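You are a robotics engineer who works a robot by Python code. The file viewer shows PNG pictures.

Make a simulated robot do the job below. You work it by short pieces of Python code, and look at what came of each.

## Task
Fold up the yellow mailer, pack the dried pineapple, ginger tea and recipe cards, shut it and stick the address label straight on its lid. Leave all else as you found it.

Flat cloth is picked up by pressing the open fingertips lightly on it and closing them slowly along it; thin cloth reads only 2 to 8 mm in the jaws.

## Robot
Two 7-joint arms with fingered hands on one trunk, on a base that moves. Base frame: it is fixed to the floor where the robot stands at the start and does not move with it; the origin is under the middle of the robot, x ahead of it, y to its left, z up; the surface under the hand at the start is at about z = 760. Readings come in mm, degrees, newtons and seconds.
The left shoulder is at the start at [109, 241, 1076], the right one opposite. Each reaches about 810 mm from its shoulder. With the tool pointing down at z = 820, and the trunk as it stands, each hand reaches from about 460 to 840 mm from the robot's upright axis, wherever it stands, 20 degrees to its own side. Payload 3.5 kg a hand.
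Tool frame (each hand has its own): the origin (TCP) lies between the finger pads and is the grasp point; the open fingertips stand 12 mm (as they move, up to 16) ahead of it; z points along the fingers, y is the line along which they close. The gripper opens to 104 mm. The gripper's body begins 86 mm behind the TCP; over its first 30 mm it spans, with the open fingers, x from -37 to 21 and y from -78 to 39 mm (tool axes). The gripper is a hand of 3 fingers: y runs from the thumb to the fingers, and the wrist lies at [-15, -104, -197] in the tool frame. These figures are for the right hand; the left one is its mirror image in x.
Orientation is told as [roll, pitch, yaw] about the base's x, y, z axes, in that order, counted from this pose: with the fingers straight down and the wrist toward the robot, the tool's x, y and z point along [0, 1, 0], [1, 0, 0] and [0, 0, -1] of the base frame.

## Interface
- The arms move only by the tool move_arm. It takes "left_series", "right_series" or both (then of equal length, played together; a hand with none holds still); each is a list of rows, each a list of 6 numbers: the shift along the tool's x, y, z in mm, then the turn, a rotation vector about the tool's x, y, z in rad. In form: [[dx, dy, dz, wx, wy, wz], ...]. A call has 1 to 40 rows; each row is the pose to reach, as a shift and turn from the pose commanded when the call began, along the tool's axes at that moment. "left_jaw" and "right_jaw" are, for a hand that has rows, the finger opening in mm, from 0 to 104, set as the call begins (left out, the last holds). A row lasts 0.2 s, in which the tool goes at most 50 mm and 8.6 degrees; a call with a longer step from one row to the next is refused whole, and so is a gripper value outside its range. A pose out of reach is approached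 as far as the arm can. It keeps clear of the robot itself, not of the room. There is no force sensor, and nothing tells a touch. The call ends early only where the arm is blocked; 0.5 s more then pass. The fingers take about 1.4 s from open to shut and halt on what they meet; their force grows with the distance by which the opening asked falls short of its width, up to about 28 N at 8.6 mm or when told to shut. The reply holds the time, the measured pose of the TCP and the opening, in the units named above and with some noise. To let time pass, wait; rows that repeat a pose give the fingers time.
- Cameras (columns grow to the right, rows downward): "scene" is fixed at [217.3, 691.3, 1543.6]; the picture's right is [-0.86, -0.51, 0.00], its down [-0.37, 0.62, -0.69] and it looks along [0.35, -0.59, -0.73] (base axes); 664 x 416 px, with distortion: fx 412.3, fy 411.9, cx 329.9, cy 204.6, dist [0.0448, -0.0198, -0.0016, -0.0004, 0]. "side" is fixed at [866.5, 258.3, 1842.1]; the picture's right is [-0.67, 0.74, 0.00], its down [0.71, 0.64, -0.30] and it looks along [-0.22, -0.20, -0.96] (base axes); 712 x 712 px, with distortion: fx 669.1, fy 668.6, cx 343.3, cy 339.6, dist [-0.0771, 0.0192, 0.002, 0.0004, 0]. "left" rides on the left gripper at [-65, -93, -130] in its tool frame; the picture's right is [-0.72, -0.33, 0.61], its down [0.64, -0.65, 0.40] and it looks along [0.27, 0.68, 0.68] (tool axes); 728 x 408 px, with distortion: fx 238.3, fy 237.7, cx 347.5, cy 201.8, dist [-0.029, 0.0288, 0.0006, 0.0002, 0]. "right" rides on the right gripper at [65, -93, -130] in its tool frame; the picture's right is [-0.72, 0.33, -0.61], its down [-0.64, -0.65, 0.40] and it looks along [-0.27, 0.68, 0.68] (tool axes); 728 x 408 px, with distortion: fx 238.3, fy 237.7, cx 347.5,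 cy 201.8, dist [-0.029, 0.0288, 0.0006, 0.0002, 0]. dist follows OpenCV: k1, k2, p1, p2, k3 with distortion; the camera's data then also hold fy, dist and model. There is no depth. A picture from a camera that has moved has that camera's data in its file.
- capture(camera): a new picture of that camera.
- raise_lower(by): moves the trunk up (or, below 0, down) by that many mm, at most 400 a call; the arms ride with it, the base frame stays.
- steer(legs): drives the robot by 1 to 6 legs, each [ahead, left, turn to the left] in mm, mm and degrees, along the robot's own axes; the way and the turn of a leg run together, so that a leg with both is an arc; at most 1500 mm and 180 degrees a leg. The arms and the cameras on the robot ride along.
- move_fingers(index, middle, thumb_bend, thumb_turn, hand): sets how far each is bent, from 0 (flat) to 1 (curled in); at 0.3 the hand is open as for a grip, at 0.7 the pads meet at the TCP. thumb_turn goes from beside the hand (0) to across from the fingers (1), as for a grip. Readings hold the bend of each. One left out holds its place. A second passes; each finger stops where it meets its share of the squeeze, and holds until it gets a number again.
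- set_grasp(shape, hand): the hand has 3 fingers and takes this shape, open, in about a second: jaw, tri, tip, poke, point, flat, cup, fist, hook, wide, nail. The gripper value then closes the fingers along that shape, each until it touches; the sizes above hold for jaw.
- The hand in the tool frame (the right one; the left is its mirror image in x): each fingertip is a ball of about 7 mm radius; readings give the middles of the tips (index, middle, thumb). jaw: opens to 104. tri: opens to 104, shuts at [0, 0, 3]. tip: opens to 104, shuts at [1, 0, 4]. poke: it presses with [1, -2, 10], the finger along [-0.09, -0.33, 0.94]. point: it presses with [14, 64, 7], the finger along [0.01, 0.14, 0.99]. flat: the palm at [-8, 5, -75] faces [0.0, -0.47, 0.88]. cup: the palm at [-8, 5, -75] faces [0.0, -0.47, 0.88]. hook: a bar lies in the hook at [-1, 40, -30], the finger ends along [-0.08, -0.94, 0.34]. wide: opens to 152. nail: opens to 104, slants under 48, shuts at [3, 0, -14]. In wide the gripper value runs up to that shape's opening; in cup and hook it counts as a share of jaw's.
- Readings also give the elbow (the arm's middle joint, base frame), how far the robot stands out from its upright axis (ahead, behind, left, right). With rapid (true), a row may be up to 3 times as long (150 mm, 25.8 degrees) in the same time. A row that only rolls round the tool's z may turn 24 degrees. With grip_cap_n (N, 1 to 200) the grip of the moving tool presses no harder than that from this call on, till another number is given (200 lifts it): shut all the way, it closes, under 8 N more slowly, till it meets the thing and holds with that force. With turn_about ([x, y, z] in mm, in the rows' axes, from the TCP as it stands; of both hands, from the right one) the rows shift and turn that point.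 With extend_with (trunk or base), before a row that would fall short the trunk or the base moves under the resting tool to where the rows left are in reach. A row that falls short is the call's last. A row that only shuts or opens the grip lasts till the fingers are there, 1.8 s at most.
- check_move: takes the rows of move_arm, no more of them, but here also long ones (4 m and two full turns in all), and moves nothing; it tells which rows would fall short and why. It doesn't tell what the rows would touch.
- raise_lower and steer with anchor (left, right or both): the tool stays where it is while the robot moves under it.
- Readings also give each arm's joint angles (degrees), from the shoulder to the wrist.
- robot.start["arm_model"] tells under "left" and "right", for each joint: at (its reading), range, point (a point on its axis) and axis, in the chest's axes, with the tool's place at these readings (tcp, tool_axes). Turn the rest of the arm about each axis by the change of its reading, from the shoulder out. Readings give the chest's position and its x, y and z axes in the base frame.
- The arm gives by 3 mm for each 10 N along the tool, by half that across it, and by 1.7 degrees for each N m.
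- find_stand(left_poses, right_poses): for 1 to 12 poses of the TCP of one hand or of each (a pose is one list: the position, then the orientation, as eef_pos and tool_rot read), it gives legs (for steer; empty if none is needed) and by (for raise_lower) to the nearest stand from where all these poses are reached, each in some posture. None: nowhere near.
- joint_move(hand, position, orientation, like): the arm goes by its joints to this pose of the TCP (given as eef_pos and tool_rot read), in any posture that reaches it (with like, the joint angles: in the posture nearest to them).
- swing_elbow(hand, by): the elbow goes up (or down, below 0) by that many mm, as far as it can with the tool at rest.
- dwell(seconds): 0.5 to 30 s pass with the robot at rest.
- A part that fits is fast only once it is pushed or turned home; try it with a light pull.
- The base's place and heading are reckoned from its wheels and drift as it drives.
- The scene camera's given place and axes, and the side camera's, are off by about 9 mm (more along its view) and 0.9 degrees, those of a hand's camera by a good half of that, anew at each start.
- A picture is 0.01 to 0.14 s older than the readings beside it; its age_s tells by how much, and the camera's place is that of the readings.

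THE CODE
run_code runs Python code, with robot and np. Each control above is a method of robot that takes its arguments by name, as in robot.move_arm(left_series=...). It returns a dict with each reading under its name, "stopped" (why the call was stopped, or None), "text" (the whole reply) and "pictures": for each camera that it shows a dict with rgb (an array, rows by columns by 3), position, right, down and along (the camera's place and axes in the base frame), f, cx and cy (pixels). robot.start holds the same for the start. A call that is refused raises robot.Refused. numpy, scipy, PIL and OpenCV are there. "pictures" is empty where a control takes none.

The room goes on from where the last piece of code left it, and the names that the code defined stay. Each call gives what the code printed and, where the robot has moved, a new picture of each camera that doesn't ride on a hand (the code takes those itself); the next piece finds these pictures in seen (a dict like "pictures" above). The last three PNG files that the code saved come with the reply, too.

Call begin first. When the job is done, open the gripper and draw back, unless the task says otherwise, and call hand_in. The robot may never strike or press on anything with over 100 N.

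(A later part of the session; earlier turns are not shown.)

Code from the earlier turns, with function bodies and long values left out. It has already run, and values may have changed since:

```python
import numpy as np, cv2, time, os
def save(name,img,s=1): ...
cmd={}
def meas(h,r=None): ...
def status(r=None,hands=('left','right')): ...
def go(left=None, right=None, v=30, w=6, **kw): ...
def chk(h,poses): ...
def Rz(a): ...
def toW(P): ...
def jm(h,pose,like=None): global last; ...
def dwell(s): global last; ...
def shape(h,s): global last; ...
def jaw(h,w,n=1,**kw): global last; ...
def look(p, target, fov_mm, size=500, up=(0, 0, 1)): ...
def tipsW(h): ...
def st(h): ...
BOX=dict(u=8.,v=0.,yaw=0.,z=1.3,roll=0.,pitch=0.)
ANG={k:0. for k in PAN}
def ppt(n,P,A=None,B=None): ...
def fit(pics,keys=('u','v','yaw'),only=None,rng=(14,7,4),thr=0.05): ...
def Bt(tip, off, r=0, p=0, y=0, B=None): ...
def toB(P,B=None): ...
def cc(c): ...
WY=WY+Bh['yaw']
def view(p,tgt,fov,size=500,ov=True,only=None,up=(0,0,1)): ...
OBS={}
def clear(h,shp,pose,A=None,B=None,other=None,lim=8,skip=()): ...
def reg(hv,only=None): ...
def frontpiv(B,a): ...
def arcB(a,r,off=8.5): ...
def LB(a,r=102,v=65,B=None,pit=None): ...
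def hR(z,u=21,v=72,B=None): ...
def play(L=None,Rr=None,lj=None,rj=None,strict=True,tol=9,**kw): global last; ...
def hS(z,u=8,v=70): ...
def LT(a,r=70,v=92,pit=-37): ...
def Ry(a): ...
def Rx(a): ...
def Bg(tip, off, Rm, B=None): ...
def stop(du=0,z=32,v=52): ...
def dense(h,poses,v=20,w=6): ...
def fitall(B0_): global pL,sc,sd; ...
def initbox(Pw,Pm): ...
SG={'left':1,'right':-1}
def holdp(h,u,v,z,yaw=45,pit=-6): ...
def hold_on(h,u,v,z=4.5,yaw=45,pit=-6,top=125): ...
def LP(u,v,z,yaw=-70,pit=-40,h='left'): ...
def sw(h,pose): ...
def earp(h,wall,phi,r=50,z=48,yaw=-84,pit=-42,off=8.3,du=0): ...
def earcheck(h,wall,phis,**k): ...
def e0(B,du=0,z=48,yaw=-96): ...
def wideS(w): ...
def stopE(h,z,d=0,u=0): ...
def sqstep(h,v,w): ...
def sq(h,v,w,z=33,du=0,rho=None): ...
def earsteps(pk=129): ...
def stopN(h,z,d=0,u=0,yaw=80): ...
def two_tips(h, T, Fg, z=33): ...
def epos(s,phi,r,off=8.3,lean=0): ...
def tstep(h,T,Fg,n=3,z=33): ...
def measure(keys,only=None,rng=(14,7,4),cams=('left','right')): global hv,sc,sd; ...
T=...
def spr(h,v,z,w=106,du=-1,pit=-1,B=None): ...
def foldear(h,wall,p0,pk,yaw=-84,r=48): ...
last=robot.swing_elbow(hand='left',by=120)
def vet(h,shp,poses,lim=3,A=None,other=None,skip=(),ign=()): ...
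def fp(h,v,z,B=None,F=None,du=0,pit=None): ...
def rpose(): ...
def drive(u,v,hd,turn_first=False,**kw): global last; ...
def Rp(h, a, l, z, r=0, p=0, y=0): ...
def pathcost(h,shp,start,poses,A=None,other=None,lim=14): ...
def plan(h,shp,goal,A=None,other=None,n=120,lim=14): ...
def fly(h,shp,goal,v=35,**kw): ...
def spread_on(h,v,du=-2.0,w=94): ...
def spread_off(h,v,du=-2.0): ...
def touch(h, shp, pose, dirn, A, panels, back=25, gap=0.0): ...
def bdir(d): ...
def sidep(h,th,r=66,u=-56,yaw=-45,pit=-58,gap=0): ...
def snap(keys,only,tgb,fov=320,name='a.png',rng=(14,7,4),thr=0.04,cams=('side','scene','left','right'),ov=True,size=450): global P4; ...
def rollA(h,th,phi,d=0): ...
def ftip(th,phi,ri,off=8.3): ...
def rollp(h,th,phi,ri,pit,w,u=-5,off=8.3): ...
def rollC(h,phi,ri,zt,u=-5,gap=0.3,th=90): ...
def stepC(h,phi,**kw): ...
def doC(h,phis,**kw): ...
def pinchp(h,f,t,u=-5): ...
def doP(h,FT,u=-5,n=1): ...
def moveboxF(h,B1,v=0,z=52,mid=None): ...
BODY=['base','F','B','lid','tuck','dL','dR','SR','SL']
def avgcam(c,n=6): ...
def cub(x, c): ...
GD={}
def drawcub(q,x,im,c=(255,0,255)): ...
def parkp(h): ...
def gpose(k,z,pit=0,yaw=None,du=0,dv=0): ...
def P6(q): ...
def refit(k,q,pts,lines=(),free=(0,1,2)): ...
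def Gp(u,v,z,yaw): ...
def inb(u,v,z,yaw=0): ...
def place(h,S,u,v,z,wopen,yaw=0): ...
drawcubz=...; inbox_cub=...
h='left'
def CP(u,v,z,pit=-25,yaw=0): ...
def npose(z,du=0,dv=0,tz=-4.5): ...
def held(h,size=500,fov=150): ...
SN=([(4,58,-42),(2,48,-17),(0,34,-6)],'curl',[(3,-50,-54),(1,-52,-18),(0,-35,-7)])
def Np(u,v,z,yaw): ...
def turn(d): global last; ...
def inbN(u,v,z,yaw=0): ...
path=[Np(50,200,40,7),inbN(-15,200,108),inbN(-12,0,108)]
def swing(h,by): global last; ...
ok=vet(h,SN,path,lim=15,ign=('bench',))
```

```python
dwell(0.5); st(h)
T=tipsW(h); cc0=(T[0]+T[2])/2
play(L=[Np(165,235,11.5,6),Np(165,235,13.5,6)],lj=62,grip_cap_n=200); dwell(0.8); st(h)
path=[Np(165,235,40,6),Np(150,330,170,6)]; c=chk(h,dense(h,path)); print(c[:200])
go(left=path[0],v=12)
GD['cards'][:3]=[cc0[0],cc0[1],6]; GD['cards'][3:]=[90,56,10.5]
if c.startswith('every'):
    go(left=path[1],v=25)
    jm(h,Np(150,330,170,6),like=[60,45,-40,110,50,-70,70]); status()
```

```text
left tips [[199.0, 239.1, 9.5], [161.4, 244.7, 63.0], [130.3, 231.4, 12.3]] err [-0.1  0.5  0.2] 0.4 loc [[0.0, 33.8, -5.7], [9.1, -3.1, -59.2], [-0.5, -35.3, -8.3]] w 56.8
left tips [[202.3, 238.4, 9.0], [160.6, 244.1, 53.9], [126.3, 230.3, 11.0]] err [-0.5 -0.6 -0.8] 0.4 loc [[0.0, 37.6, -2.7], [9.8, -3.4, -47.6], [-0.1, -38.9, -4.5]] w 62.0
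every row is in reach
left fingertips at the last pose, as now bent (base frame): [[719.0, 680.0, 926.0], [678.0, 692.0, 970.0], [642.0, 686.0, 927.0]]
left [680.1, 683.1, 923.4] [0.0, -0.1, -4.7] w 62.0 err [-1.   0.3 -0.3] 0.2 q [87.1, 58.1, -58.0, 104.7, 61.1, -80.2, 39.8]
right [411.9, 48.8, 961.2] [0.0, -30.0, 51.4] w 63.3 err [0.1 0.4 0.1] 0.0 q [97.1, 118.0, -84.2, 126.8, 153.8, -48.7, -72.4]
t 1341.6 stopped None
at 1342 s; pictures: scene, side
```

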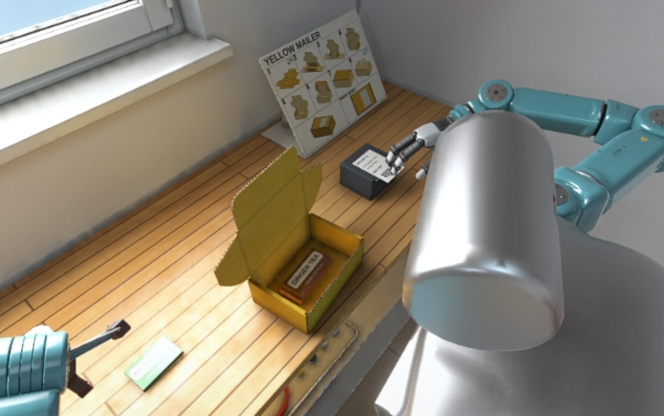

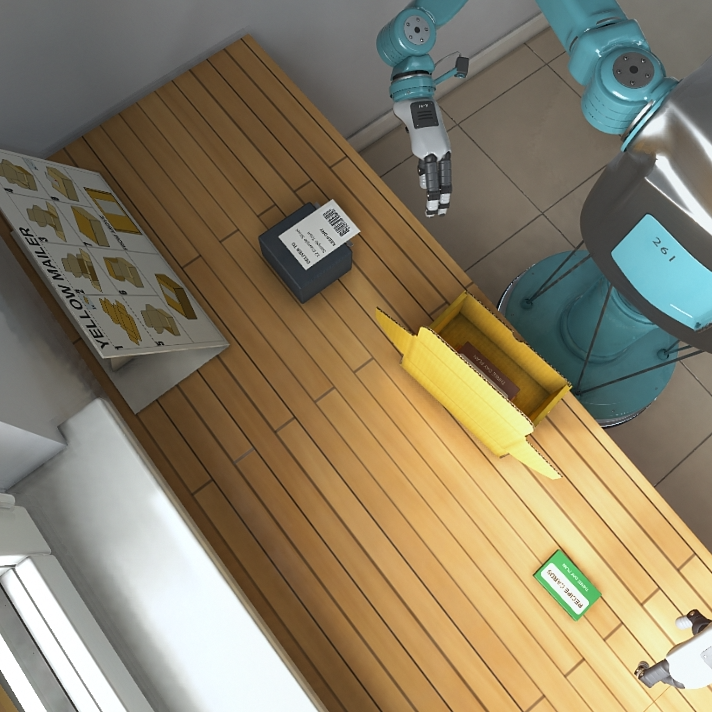

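```python
go(left=Np(150,410,170,6),v=30)
drive(-441,-160,8)
jaw(h,66); dwell(0.7); jaw(h,61); dwell(1)
fly(h,SN,npose(60,du=-1),lim=25); go(left=npose(24,du=0),v=10); st(h); status()
i1=avgcam('left',4); qq=look(i1,cub(GD['cards'],(0,0,1)),150,900)
save('a.png',np.hstack([drawcub(qq,GD['cards'],qq['rgb'].copy())]))
path=[Np(50,200,40,7),inbN(-15,200,108),inbN(-12,0,108),inbN(4,0,55)]
ok=vet(h,SN,path,lim=10,ign=('bench',))
```

```text
drive [-441.7 -161.1    7.6] None
plan left 1 legs, cost 5 min clear 25
left tips [[201.3, 239.1, 23.9], [159.2, 243.9, 67.4], [127.1, 231.6, 25.3]] err [-0.5 -0.1  0.8] 0.2 loc [[0.0, 36.9, -3.5], [9.3, -4.3, -47.1], [0.5, -37.7, -5.1]] w 61.6
left [677.0, 587.0, 780.3] [0.0, -0.1, -4.7] w 61.6 err [-0.5 -0.   0.8] 0.2 q [74.9, 51.0, -64.5, 88.2, 50.5, -59.9, 37.1]
right [359.8, -51.7, 960.8] [0.0, -30.0, 51.4] w 63.3 err [ 0.  -0.2  0. ] 0.1 q [97.1, 117.9, -84.4, 126.7, 153.7, -48.6, -72.5]
t 1349.7 stopped None
left 28 rows {'lid:i1': (3.1, 27), 'lid:i2': (3.6, 27), 'B:i1': (5.8, 27), 'B:i2': (6.1, 27)} OK
at 1350 s; pictures: scene, side, a.png
```

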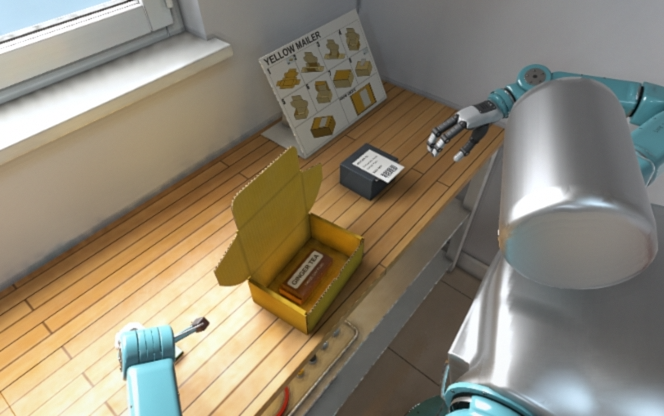

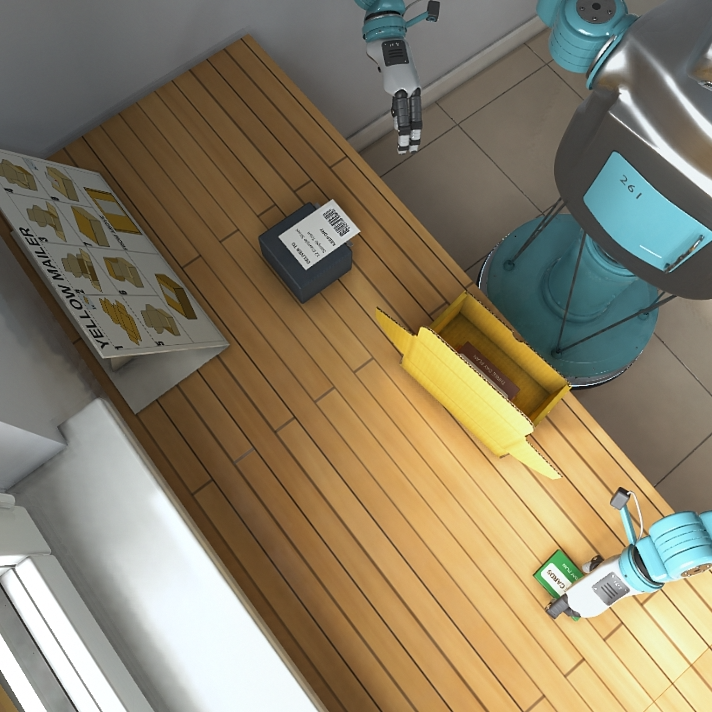

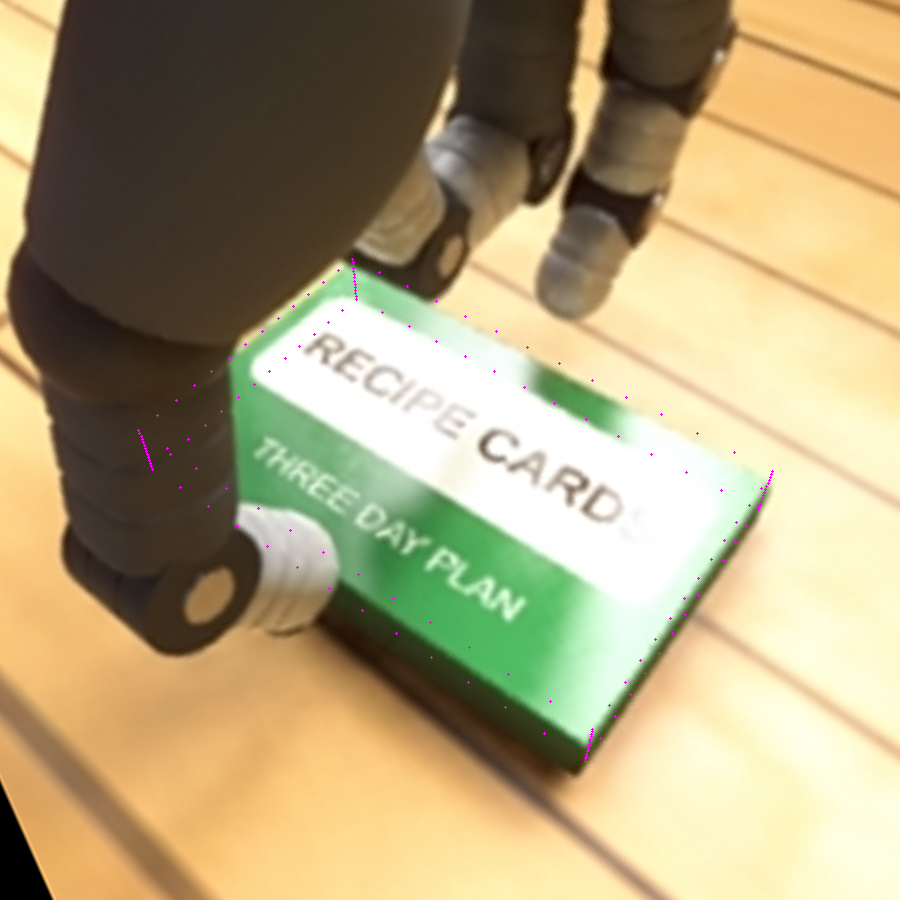

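```python
GD['cards'][3:]=[88.5,55.2,12]
x=refit('cards',qq,[((1,-1,1),(772,484)),((-1,-1,1),(588,747)),((-1,-1,0),(579,776))],[((-1,1,1),(-1,-1,1),(340,582)),((-1,1,0),(-1,-1,0),(326,615)),((1,1,1),(1,-1,1),(560,368)),((1,1,1),(-1,1,1),(235,360))],free=(0,1,2))
GD['cards']=x
def npz(z,du=0.5): return npose(z,du=du)
go(left=npz(14),v=4); st(h)
for z in (10,8.3):
    go(left=npz(z),v=2); dwell(0.5); print(z,np.round(tipsW(h)[[0,2]],1).tolist(),np.round(meas(h)[0][2]-cmd[h][0][2],1))
play(L=[npz(6.6),npz(5.2)],lj=56.5); dwell(0.5); st(h)
play(L=[npz(4.2),npz(3.4)],lj=0,grip_cap_n=6); dwell(1.2); st(h)
go(left=npz(26),v=6); dwell(0.5); st(h)
save('a.png',held(h,600))
```

```text
cards [161.4 233.1   6.   88.5  55.2  12. ] res [-2.2 -1.3  0.2 -1.6  0.5  5.   1.6  6.1 -6.9 -0.5]
left tips [[200.5, 236.2, 13.0], [158.4, 240.9, 56.5], [126.3, 228.6, 14.4]] err [ 1.5 -1.1 -0.1] 0.3 loc [[0.0, 36.9, -3.5], [9.3, -4.3, -47.1], [0.5, -37.7, -5.1]] w 61.6
10 [[199.9, 235.6, 9.2], [125.7, 228.1, 10.6]] 0.1
8.3 [[200.0, 235.6, 8.6], [125.8, 228.1, 10.2]] 1.3
left tips [[195.6, 235.5, 8.1], [158.4, 241.3, 59.6], [127.5, 228.8, 8.4]] err [ 0.3 -0.5  2.2] 0.3 loc [[-0.9, 33.0, -5.1], [9.0, -3.3, -56.7], [-0.1, -35.4, -5.6]] w 59.1
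left tips [[195.0, 235.2, 10.2], [159.6, 240.4, 61.3], [126.5, 228.3, 10.4]] err [-0.  -1.4  4.6] 0.3 loc [[-0.2, 32.8, -6.6], [8.9, -1.6, -57.8], [0.3, -36.0, -7.0]] w 58.3
left tips [[196.0, 235.6, 26.2], [159.4, 241.3, 78.8], [127.5, 228.9, 28.7]] err [-0.4 -0.7 -0.5] 0.2 loc [[-0.6, 34.2, -5.2], [8.9, -1.6, -57.8], [0.1, -34.6, -7.7]] w 58.5
at 1358 s; pictures: scene, side, a.png
```

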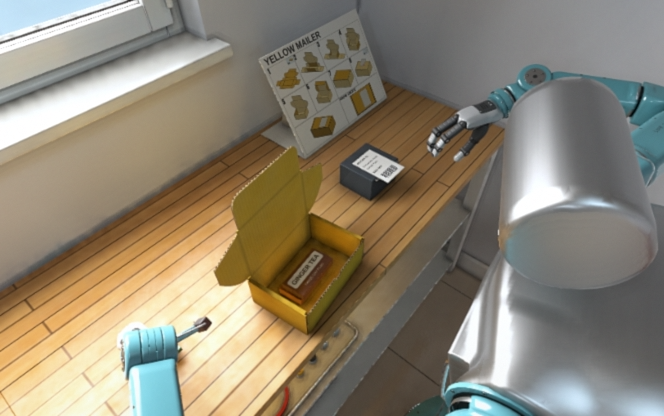

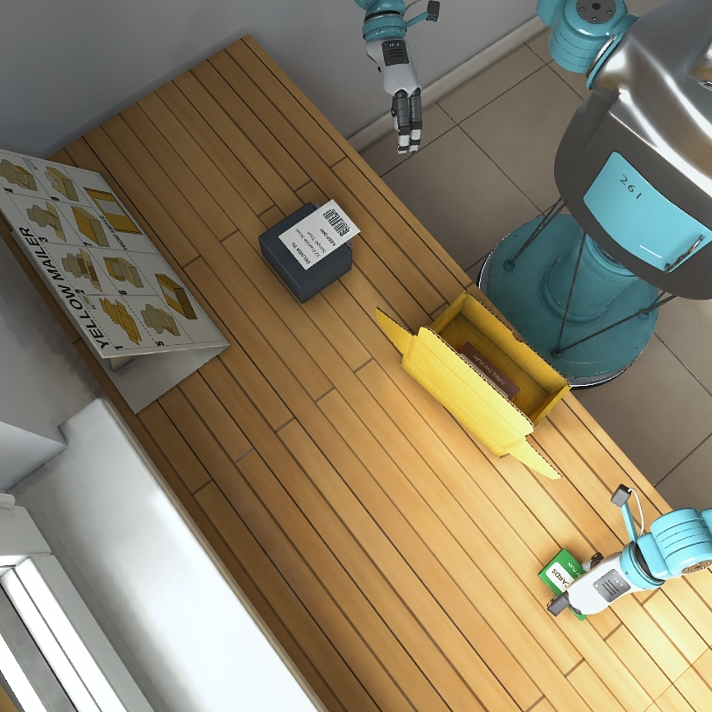

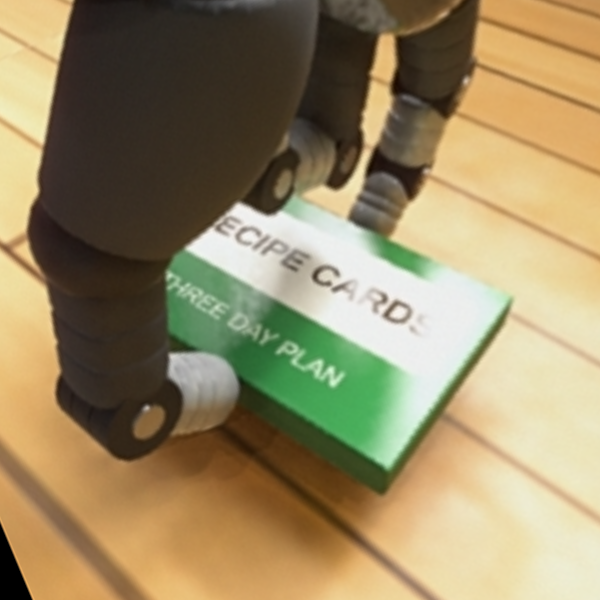

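```python
b0=held(h); dwell(2.5); b1=held(h); st(h)
d=np.abs(b0.astype(float)-b1).mean(); print('diff',d)
path=[Np(50,200,40,7),inbN(-15,200,108),inbN(-12,0,108)]
if last[h+'_grip_width']>54 and vet(h,SN,path,lim=15,ign=('bench',)):
    go(left=path,v=12,w=2); st(h); status()
    hv=[cc('left'),cc('right')]; reg(hv,only=BODY); sd=cc('side'); sc=cc('scene')
    fit([sd,sc]+hv,keys=('u','v','yaw','F','B','lid'),only=BODY,rng=(8,4))
    xt=inbox_cub(5,1,(115,52,17),25); tg=ppt('base',[[5,0,50]])[0]; ims=[]
    for p in (sc,hv[0],hv[1]):
        q=look(p,tg,260,600); ims.append(drawcubz(q,xt,25,np.clip(q['rgb']*1.2,0,255).astype(np.uint8)))
    save('a.png',np.hstack(ims))
```

```text
left tips [[196.0, 235.5, 26.1], [159.4, 241.2, 78.7], [127.6, 228.8, 28.6]] err [-0.4 -0.8 -0.6] 0.2 loc [[-0.6, 34.2, -5.2], [8.9, -1.6, -57.8], [0.1, -34.6, -7.7]] w 58.5
diff 4.006330666666667
left 24 rows {} OK
left tips [[87.4, -99.1, 106.4], [50.7, -94.3, 159.1], [18.4, -108.9, 108.3]] err [-0.5 -1.  -0.4] 0.3 loc [[-0.6, 34.2, -5.2], [8.9, -1.6, -57.8], [-1.1, -35.5, -6.9]] w 57.7
left [503.8, 275.9, 861.3] [-0.2, 0.1, -3.2] w 57.7 err [-0.7 -0.8 -0.4] 0.3 q [88.9, 13.0, -78.0, 113.8, 40.9, -105.5, 88.1]
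right [359.8, -51.5, 960.8] [0.0, -30.0, 51.4] w 63.3 err [0. 0. 0.] 0.1 q [97.1, 118.0, -84.3, 126.7, 153.8, -48.7, -72.4]
t 1369.0 stopped None
fit {'u': 65.3, 'v': -101.5, 'yaw': 8.0} n [117] med px 0.5
fit {'u': 68.7, 'v': -98.4, 'yaw': 8.8} n [37, 87] med px 0.38
drift [3.9 2.4 0. ] yaw 0.75
fit {'u': 68.8, 'v': -97.9, 'yaw': 8.5, 'F': 87.9, 'B': 87.5, 'lid': -0.3} n [116, 111, 37, 84] med px 0.52
at 1369 s; pictures: scene, side, a.png
```

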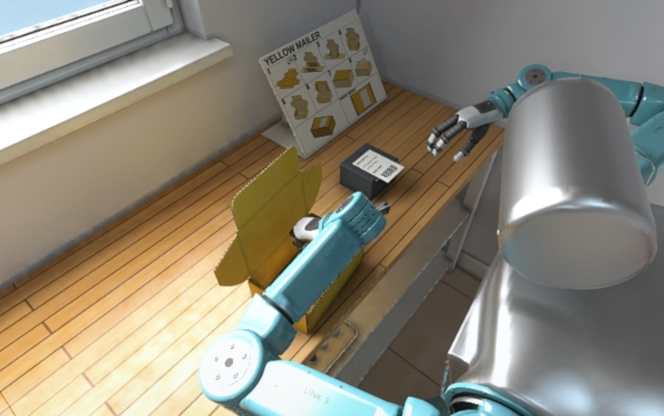

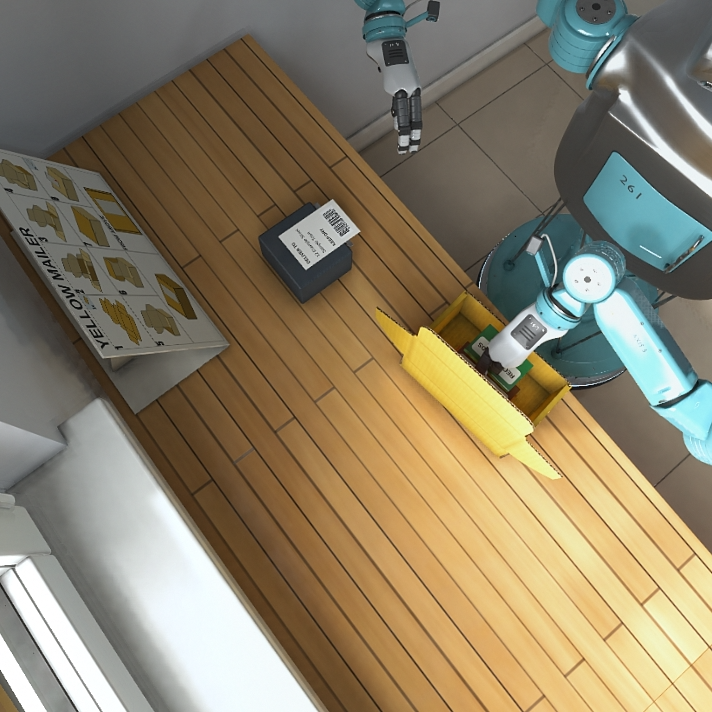

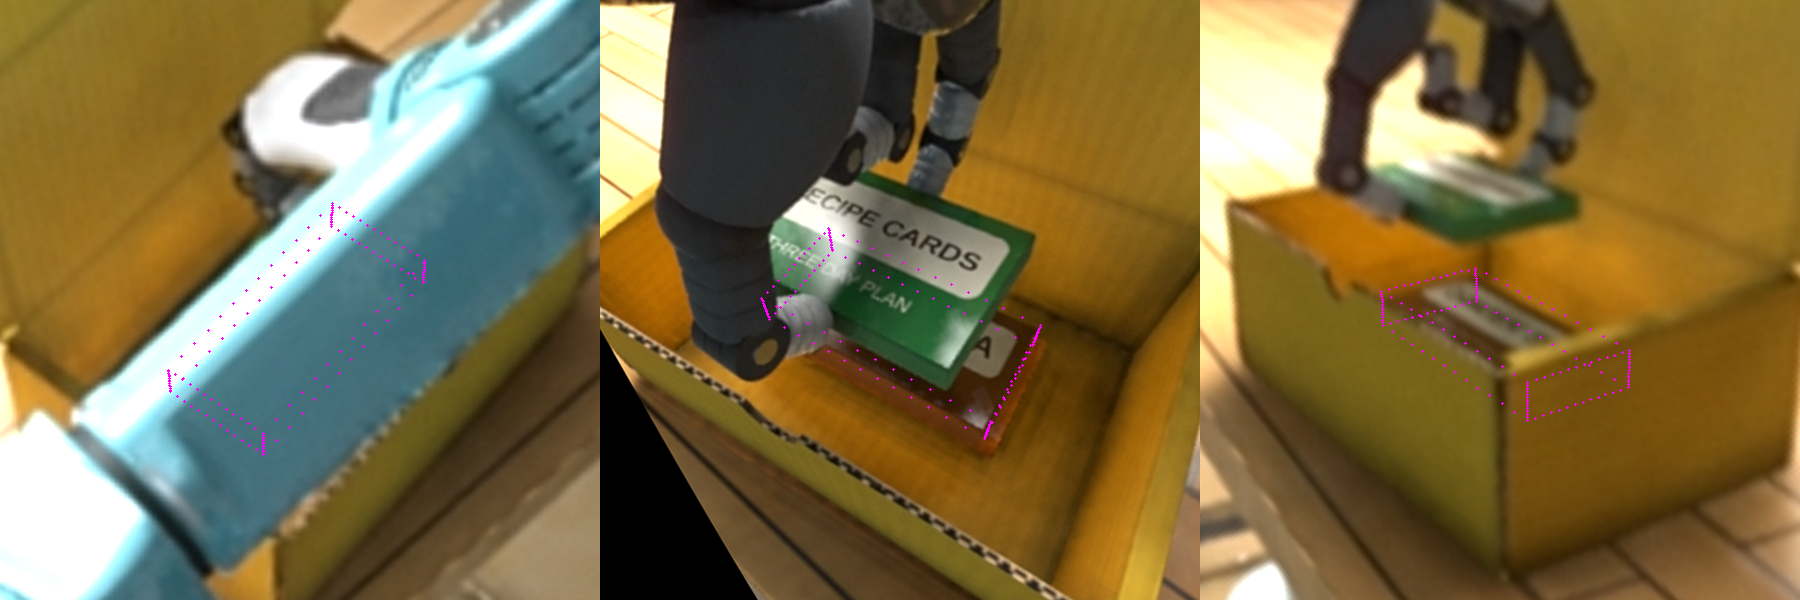

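```python
go(left=[inbN(1.5,0,80),inbN(1.5,0,60)],v=8); go(left=inbN(1.5,0,52.5),v=2); dwell(0.5); st(h)
b0=held(h)
play(L=[inbN(1.5,0,53.5),inbN(1.5,0,55)],lj=63,grip_cap_n=200); dwell(0.8); st(h)
go(left=[inbN(1.5,0,75),inbN(-12,0,115),inbN(-40,60,160)],v=12)
snap(('u','v','yaw'),BODY,(0,0,45),rng=(8,4),name='a.png',fov=260,ov=False); save('b.png',b0)
```

```text
left tips [[104.3, -95.5, 51.9], [67.5, -90.9, 104.5], [35.2, -104.8, 55.2]] err [-0.4 -2.2  0.5] 0.4 loc [[-0.6, 34.2, -5.2], [8.9, -1.6, -57.8], [0.0, -35.5, -8.5]] w 57.6
left tips [[108.0, -93.8, 51.9], [65.7, -90.0, 94.6], [32.6, -104.4, 52.5]] err [-0.7 -1.5 -0.4] 0.4 loc [[-0.2, 38.2, -3.6], [9.3, -3.1, -46.3], [0.0, -37.9, -4.2]] w 63.1
fit {'u': 68.5, 'v': -98.5, 'yaw': 8.4} n [119, 114, 42, 94] med px 0.51
at 1378 s; pictures: scene, side, a.png, b.png
```

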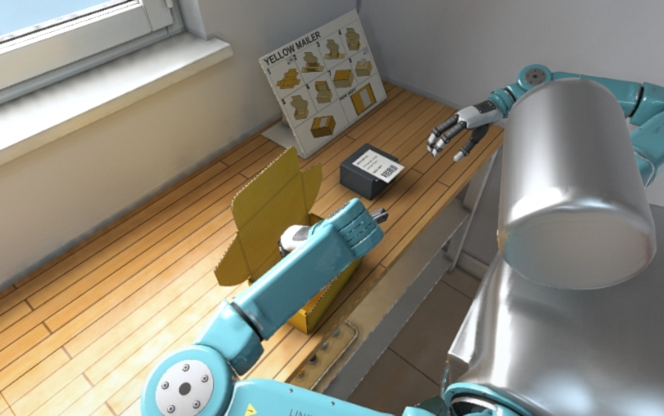

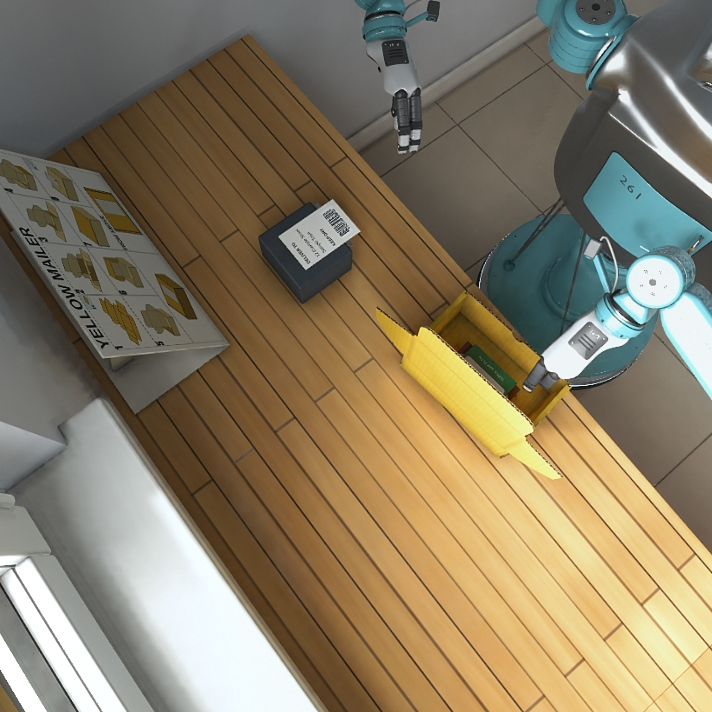

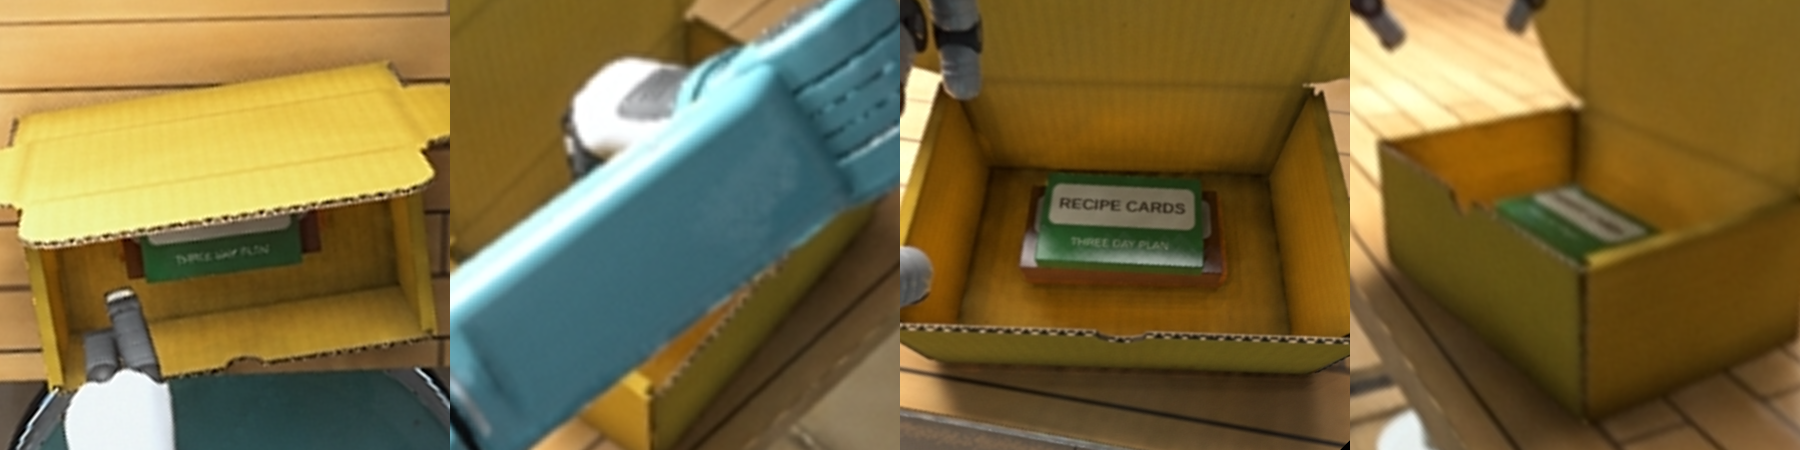

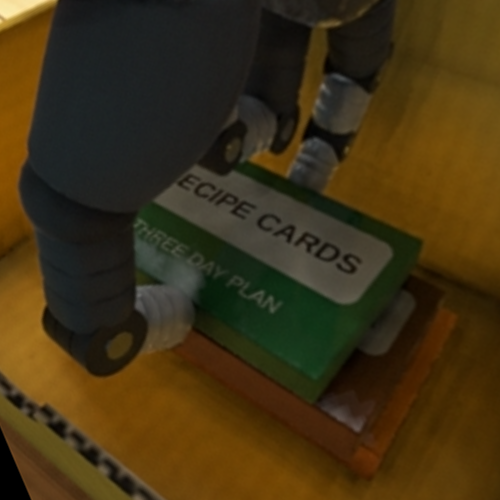

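```python
OBS['stack']=(ppt('base',[[6,1,26]])[0],np.array([31,63,26.]),WY+BOX['yaw'])
fly('left',SN,LP(0,235,165,-75,-35,'left'),lim=25)
shape('left','jaw'); dwell(1.2); shape('left','point'); dwell(1.5); st('left')
def dustp(h,phi,a=54,r=48,yaw=-84,pit=-42,off=8.3,A0=None):
    n='d'+h[0].upper(); A=dict(A0 or ANG); A[n]=phi
    P=toB(ppt(n,[[151+a,(99+r)*SG[h],-off]],A)[0]); return LP(P[0],P[1]*SG[h],P[2],yaw,pit,h)
def stackp(h,z,v=None): return Bt((1,10*SG[h] if v is None else v,z),(0,0,3.3),0,-1,0)
S22=wideS(22); hold=stackp('right',55)
print(sw('right',hold),clear('right',S22,hold,lim=20))
for phi in (0,20,45,70,90,110,125):
    q=dustp('left',phi); A=dict(ANG); A['dL']=phi
    print(phi,sw('left',q),clear('left','point',q,A,other=(S22,hold),lim=12),clear('right',S22,hold,A,lim=20,skip=('itip','mtip','ttip','i2','m2','t2')))
status()
```

```text
plan left 2 legs, cost 12 min clear 25
left tips [[36.2, 135.7, 158.7], [21.7, 225.5, 170.4], [14.9, 169.5, 167.7]] err [ 1.2 -0.  -1.9] 0.2 loc [[-12.5, 58.5, 2.8], [10.1, -7.0, -57.3], [-18.5, 31.3, -27.2]] w 0.1
368 {'stack:mtip': -5.7, 'stack:m2': 8.3, 'stack:i2': 8.0, 'stack:t2': 12.2, 'stack:itip': -5.5, 'stack:ttip': -5.4}
0 531 {'dL:itip': -0.9, 'dL:i1': -1.1, 'dL:ttip': 9.7, 'dL:i2': -2.8} {}
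20 515 {'dL:itip': -0.0, 'dL:i1': 7.5, 'dL:i2': 2.2} {}
45 495 {'dL:itip': 0.0, 'dL:i2': 5.7} {}
70 477 {'dL:itip': -0.0, 'dL:i2': 8.1} {}
90 468 {'dL:itip': -0.0, 'dL:i2': 8.8} {}
110 464 {'dL:itip': -0.0, 'dL:i2': 8.5} {}
125 466 {'dL:itip': -0.0, 'dL:i2': 7.5} {}
left [533.5, 564.7, 887.5] [0.1, -35.0, -77.4] w 0.1 err [ 1.2 -0.2 -1.9] 0.2 q [73.4, 76.5, -69.0, 93.6, 156.6, -56.6, -88.7]
right [359.8, -51.7, 960.8] [0.0, -30.0, 51.4] w 63.3 err [ 0.  -0.2  0. ] 0.1 q [97.0, 117.7, -84.9, 126.6, 153.7, -48.4, -72.9]
t 1386.8 stopped None
at 1387 s; pictures: scene, side
```

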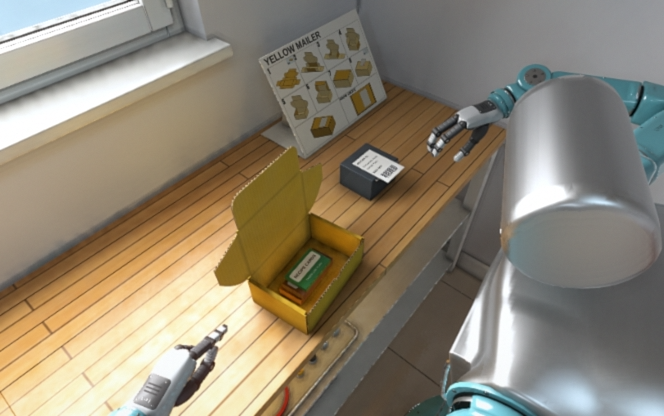

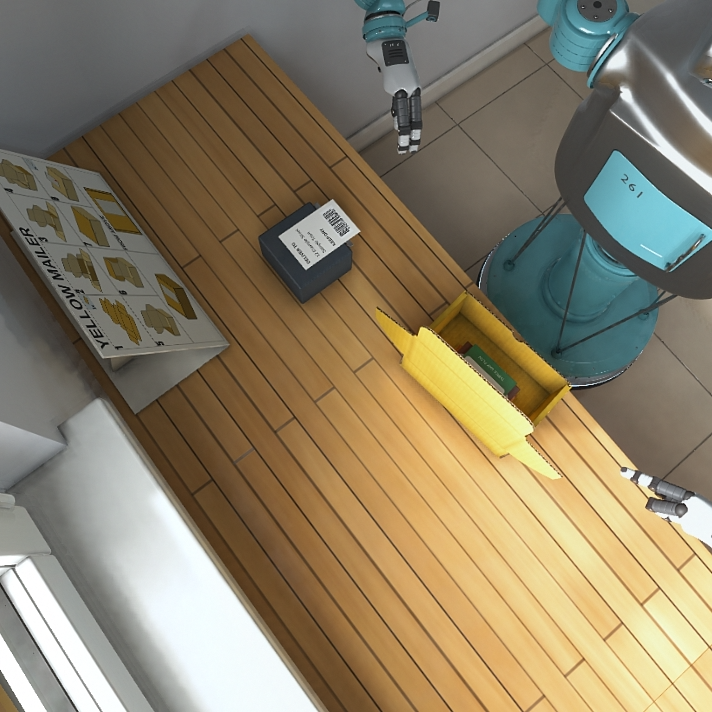

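```python
jaw('right',22,grip_cap_n=200); dwell(1); st('left')
def stack_on(h):
    q=stackp(h,135); q=(q[0]+bdir([-15,0,0]),q[1])
    fly(h,S22,q,lim=22); go(**{h:stackp(h,68)},v=15)
    for z in (62,59,56,54.5):
        go(**{h:stackp(h,z)},v=3); dwell(0.5); e=meas(h)[0][2]-cmd[h][0][2]; print(z,np.round(tipsW(h)[:,2],1),round(e,1))
        if e>4.2: break
stack_on('right'); status()
snap(('u','v','yaw','F','B','lid'),BODY,(20,40,100),rng=(8,4),name='a.png',fov=340)
```

```text
left tips [[36.2, 135.7, 158.7], [21.7, 225.5, 170.4], [14.9, 169.5, 167.7]] err [ 1.2 -0.  -1.9] 0.2 loc [[-12.5, 58.5, 2.8], [10.1, -7.0, -57.3], [-18.5, 31.3, -27.2]] w 0.1
plan right 2 legs, cost 15 min clear 22
62 [61.5 61.5 61.3] 0.1
59 [60.1 60.1 59.9] 1.7
56 [59.6 59.6 60.4] 4.2
left [533.1, 564.9, 887.8] [0.1, -35.0, -77.4] w 0.1 err [ 0.8 -0.  -1.6] 0.2 q [73.7, 76.8, -68.8, 94.0, 156.5, -56.7, -88.3]
right [521.8, 270.0, 823.5] [0.3, -1.1, -2.3] w 23.6 err [1.8 2.5 4.2] 0.4 q [92.5, 18.9, -88.5, 113.4, 40.5, -93.5, 91.1]
t 1398.3 stopped None
fit {'u': 67.9, 'v': -97.8, 'yaw': 8.5, 'F': 87.7, 'B': 87.0, 'lid': 0.3} n [113, 126, 85, 32] med px 0.56
at 1398 s; pictures: scene, side, a.png
```

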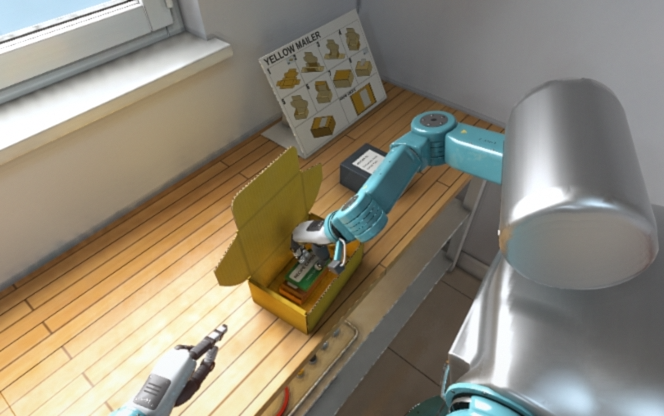

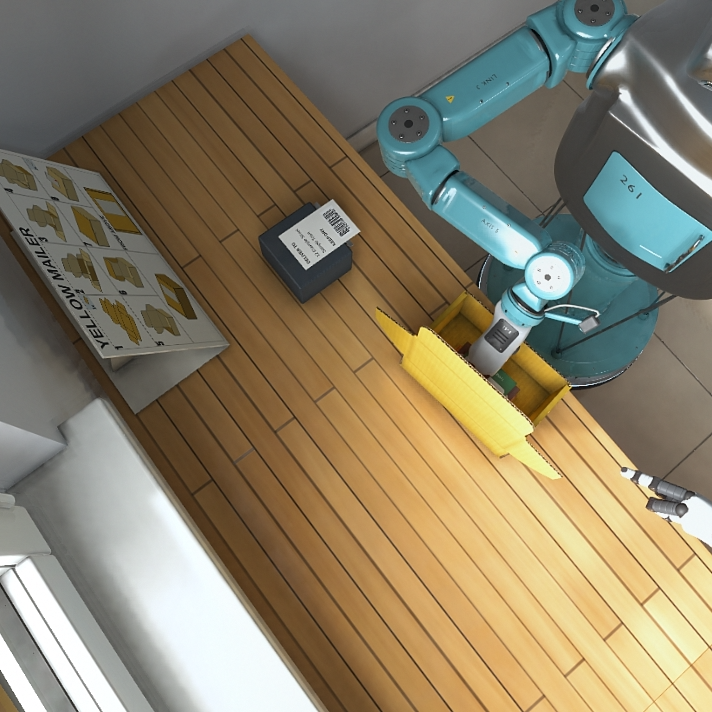

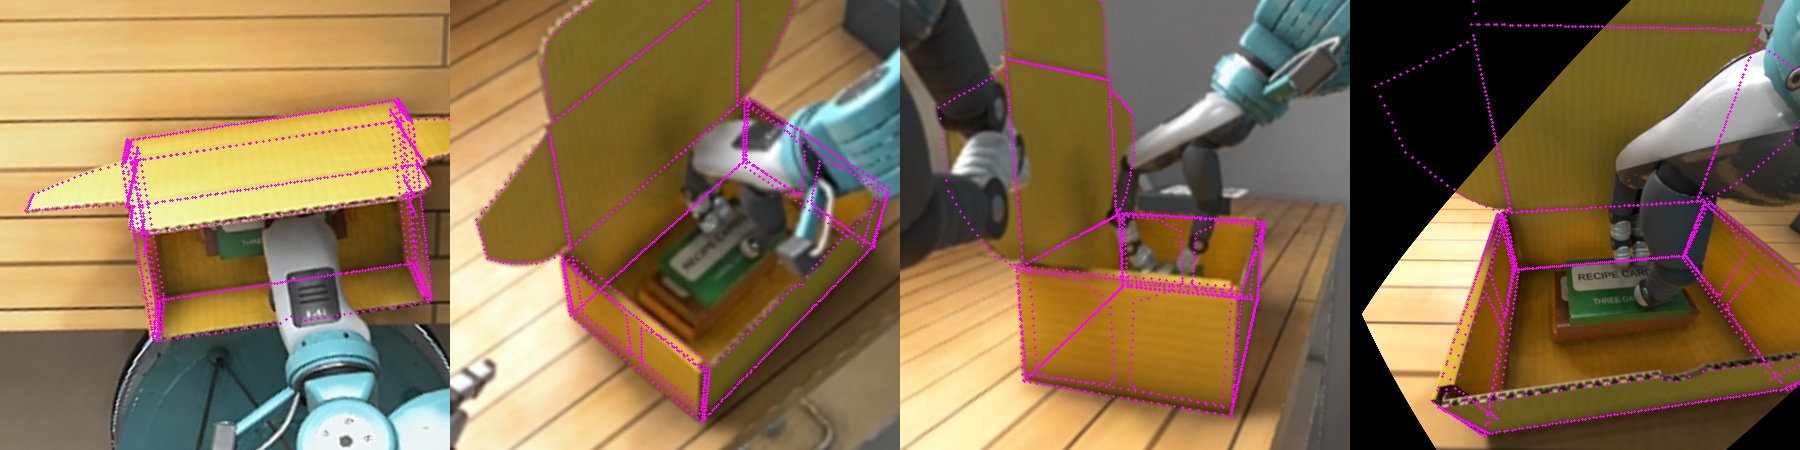

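```python
h='left'
path=[LP(40,200,140,-80,-42,h),LP(103,196,138,-82,-42,h),dustp(h,0,a=58,off=26)]
print([sw(h,q) for q in path])
if vet(h,'point',path,lim=8):
    go(left=path,v=18); st(h)
    arc=[dustp(h,p_,a=58) for p_ in np.linspace(0,70,9)]
    go(left=arc,v=6); ANG['dL']=66
    snap(('B','lid','dL'),['B','lid','tuck','dL','dR'],(40,90,130),rng=(24,12,5),name='a.png',fov=320); st('right')
```

```text
[489, 552, 545]
left 11 rows {} OK
left tips [[150.1, 62.7, 133.3], [149.7, 154.4, 134.3], [134.2, 100.2, 137.4]] err [-0.  -1.2 -0.1] 0.1 loc [[-12.5, 58.5, 2.8], [10.1, -7.0, -57.3], [-18.5, 31.3, -27.2]] w 0.1
fit {'B': 69.4, 'lid': 33.7, 'dL': 58.8} n [20, 6, 25, 0] med px 0.95
right tips [[88.4, -96.6, 59.9], [91.3, -114.2, 60.0], [50.8, -108.9, 59.8]] err [0.9 2.8 4.6] 0.3 loc [[6.2, 17.7, 4.3], [-11.6, 17.9, 4.2], [-0.2, -21.3, 3.7]] w 23.0
at 1405 s; pictures: scene, side, a.png
```

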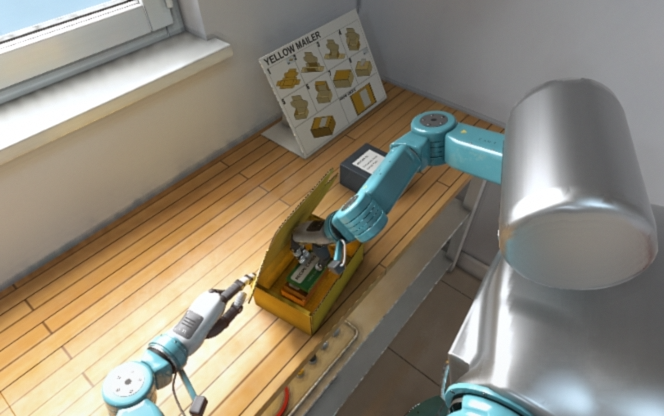

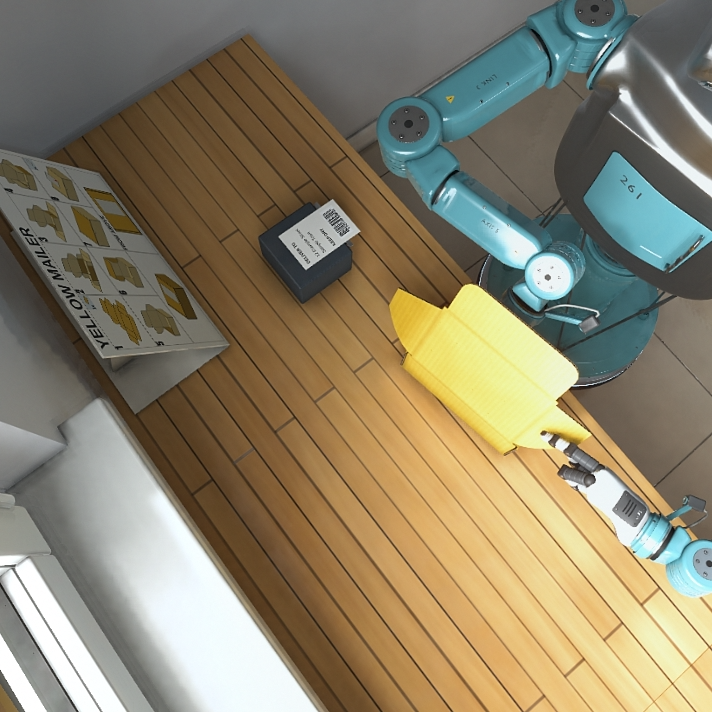

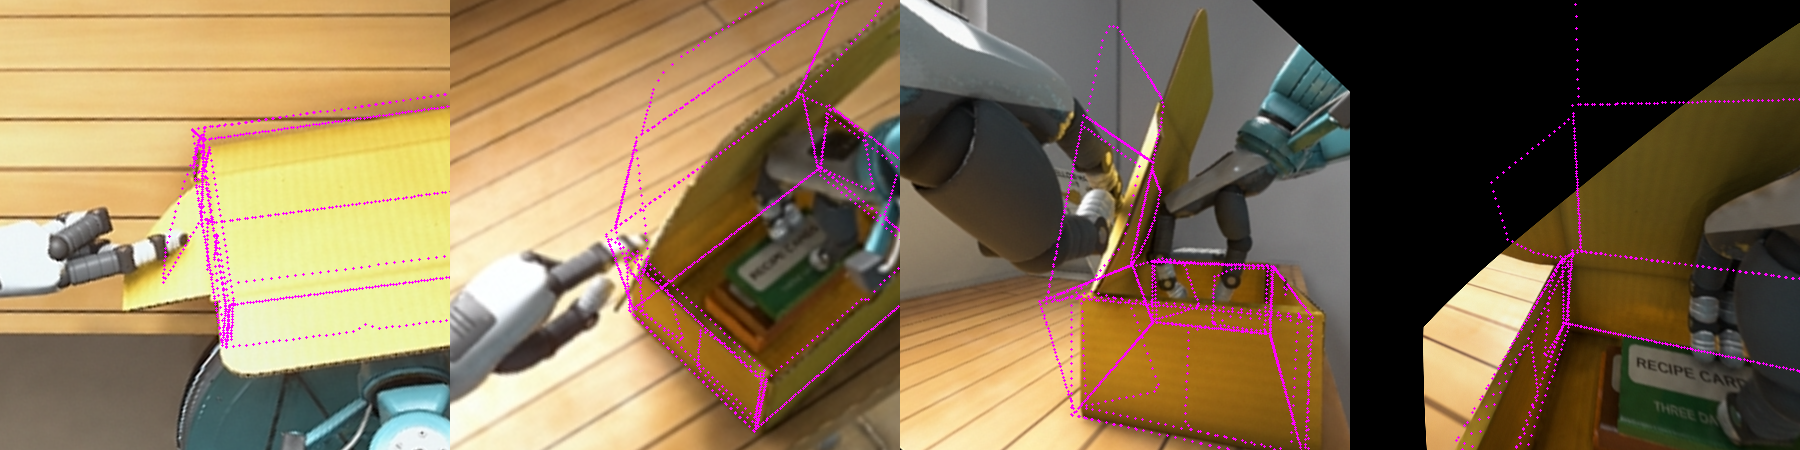

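```python
ANG.update(B=90,lid=22,dL=25)
P=list(P4.values())
fit(P,keys=('B','lid'),only=['B','lid','tuck','dR'],rng=(24,12,5)); fit(P,keys=('dL',),only=['dL'],rng=(20,10,4)); fit(P,keys=('B','lid','dL','tuck'),only=['B','lid','tuck','dR','dL'],rng=(8,4))
tg=toW(ppt('base',[(40,60,130)])[0])
save('a.png',np.hstack([view(P4[c],tg,400,450,up=(Rz(WY)@[1,0,0] if c=='side' else (0,0,1))) for c in P4]))
go(left=arc[::-1][1:]+[path[-1]],v=8); dwell(0.5)
ANG.update(B=89,lid=6,dL=4,tuck=0)
snap(('B','lid','dL'),['B','lid','tuck','dL','dR'],(40,60,130),rng=(24,12,5),name='b.png',fov=400)
```

```text
fit {'B': 90.1, 'lid': 22.8} n [65, 62, 40, 0] med px 0.96
fit {'dL': 26.7} n [8, 12, 10, 4] med px 0.8
fit {'B': 91.0, 'lid': 19.9, 'dL': 27.9, 'tuck': 4.1} n [67, 67, 41, 4] med px 0.68
fit {'B': 89.8, 'lid': 7.9, 'dL': 14.5} n [84, 94, 55, 0] med px 0.82
at 1408 s; pictures: scene, side, a.png, b.png
```

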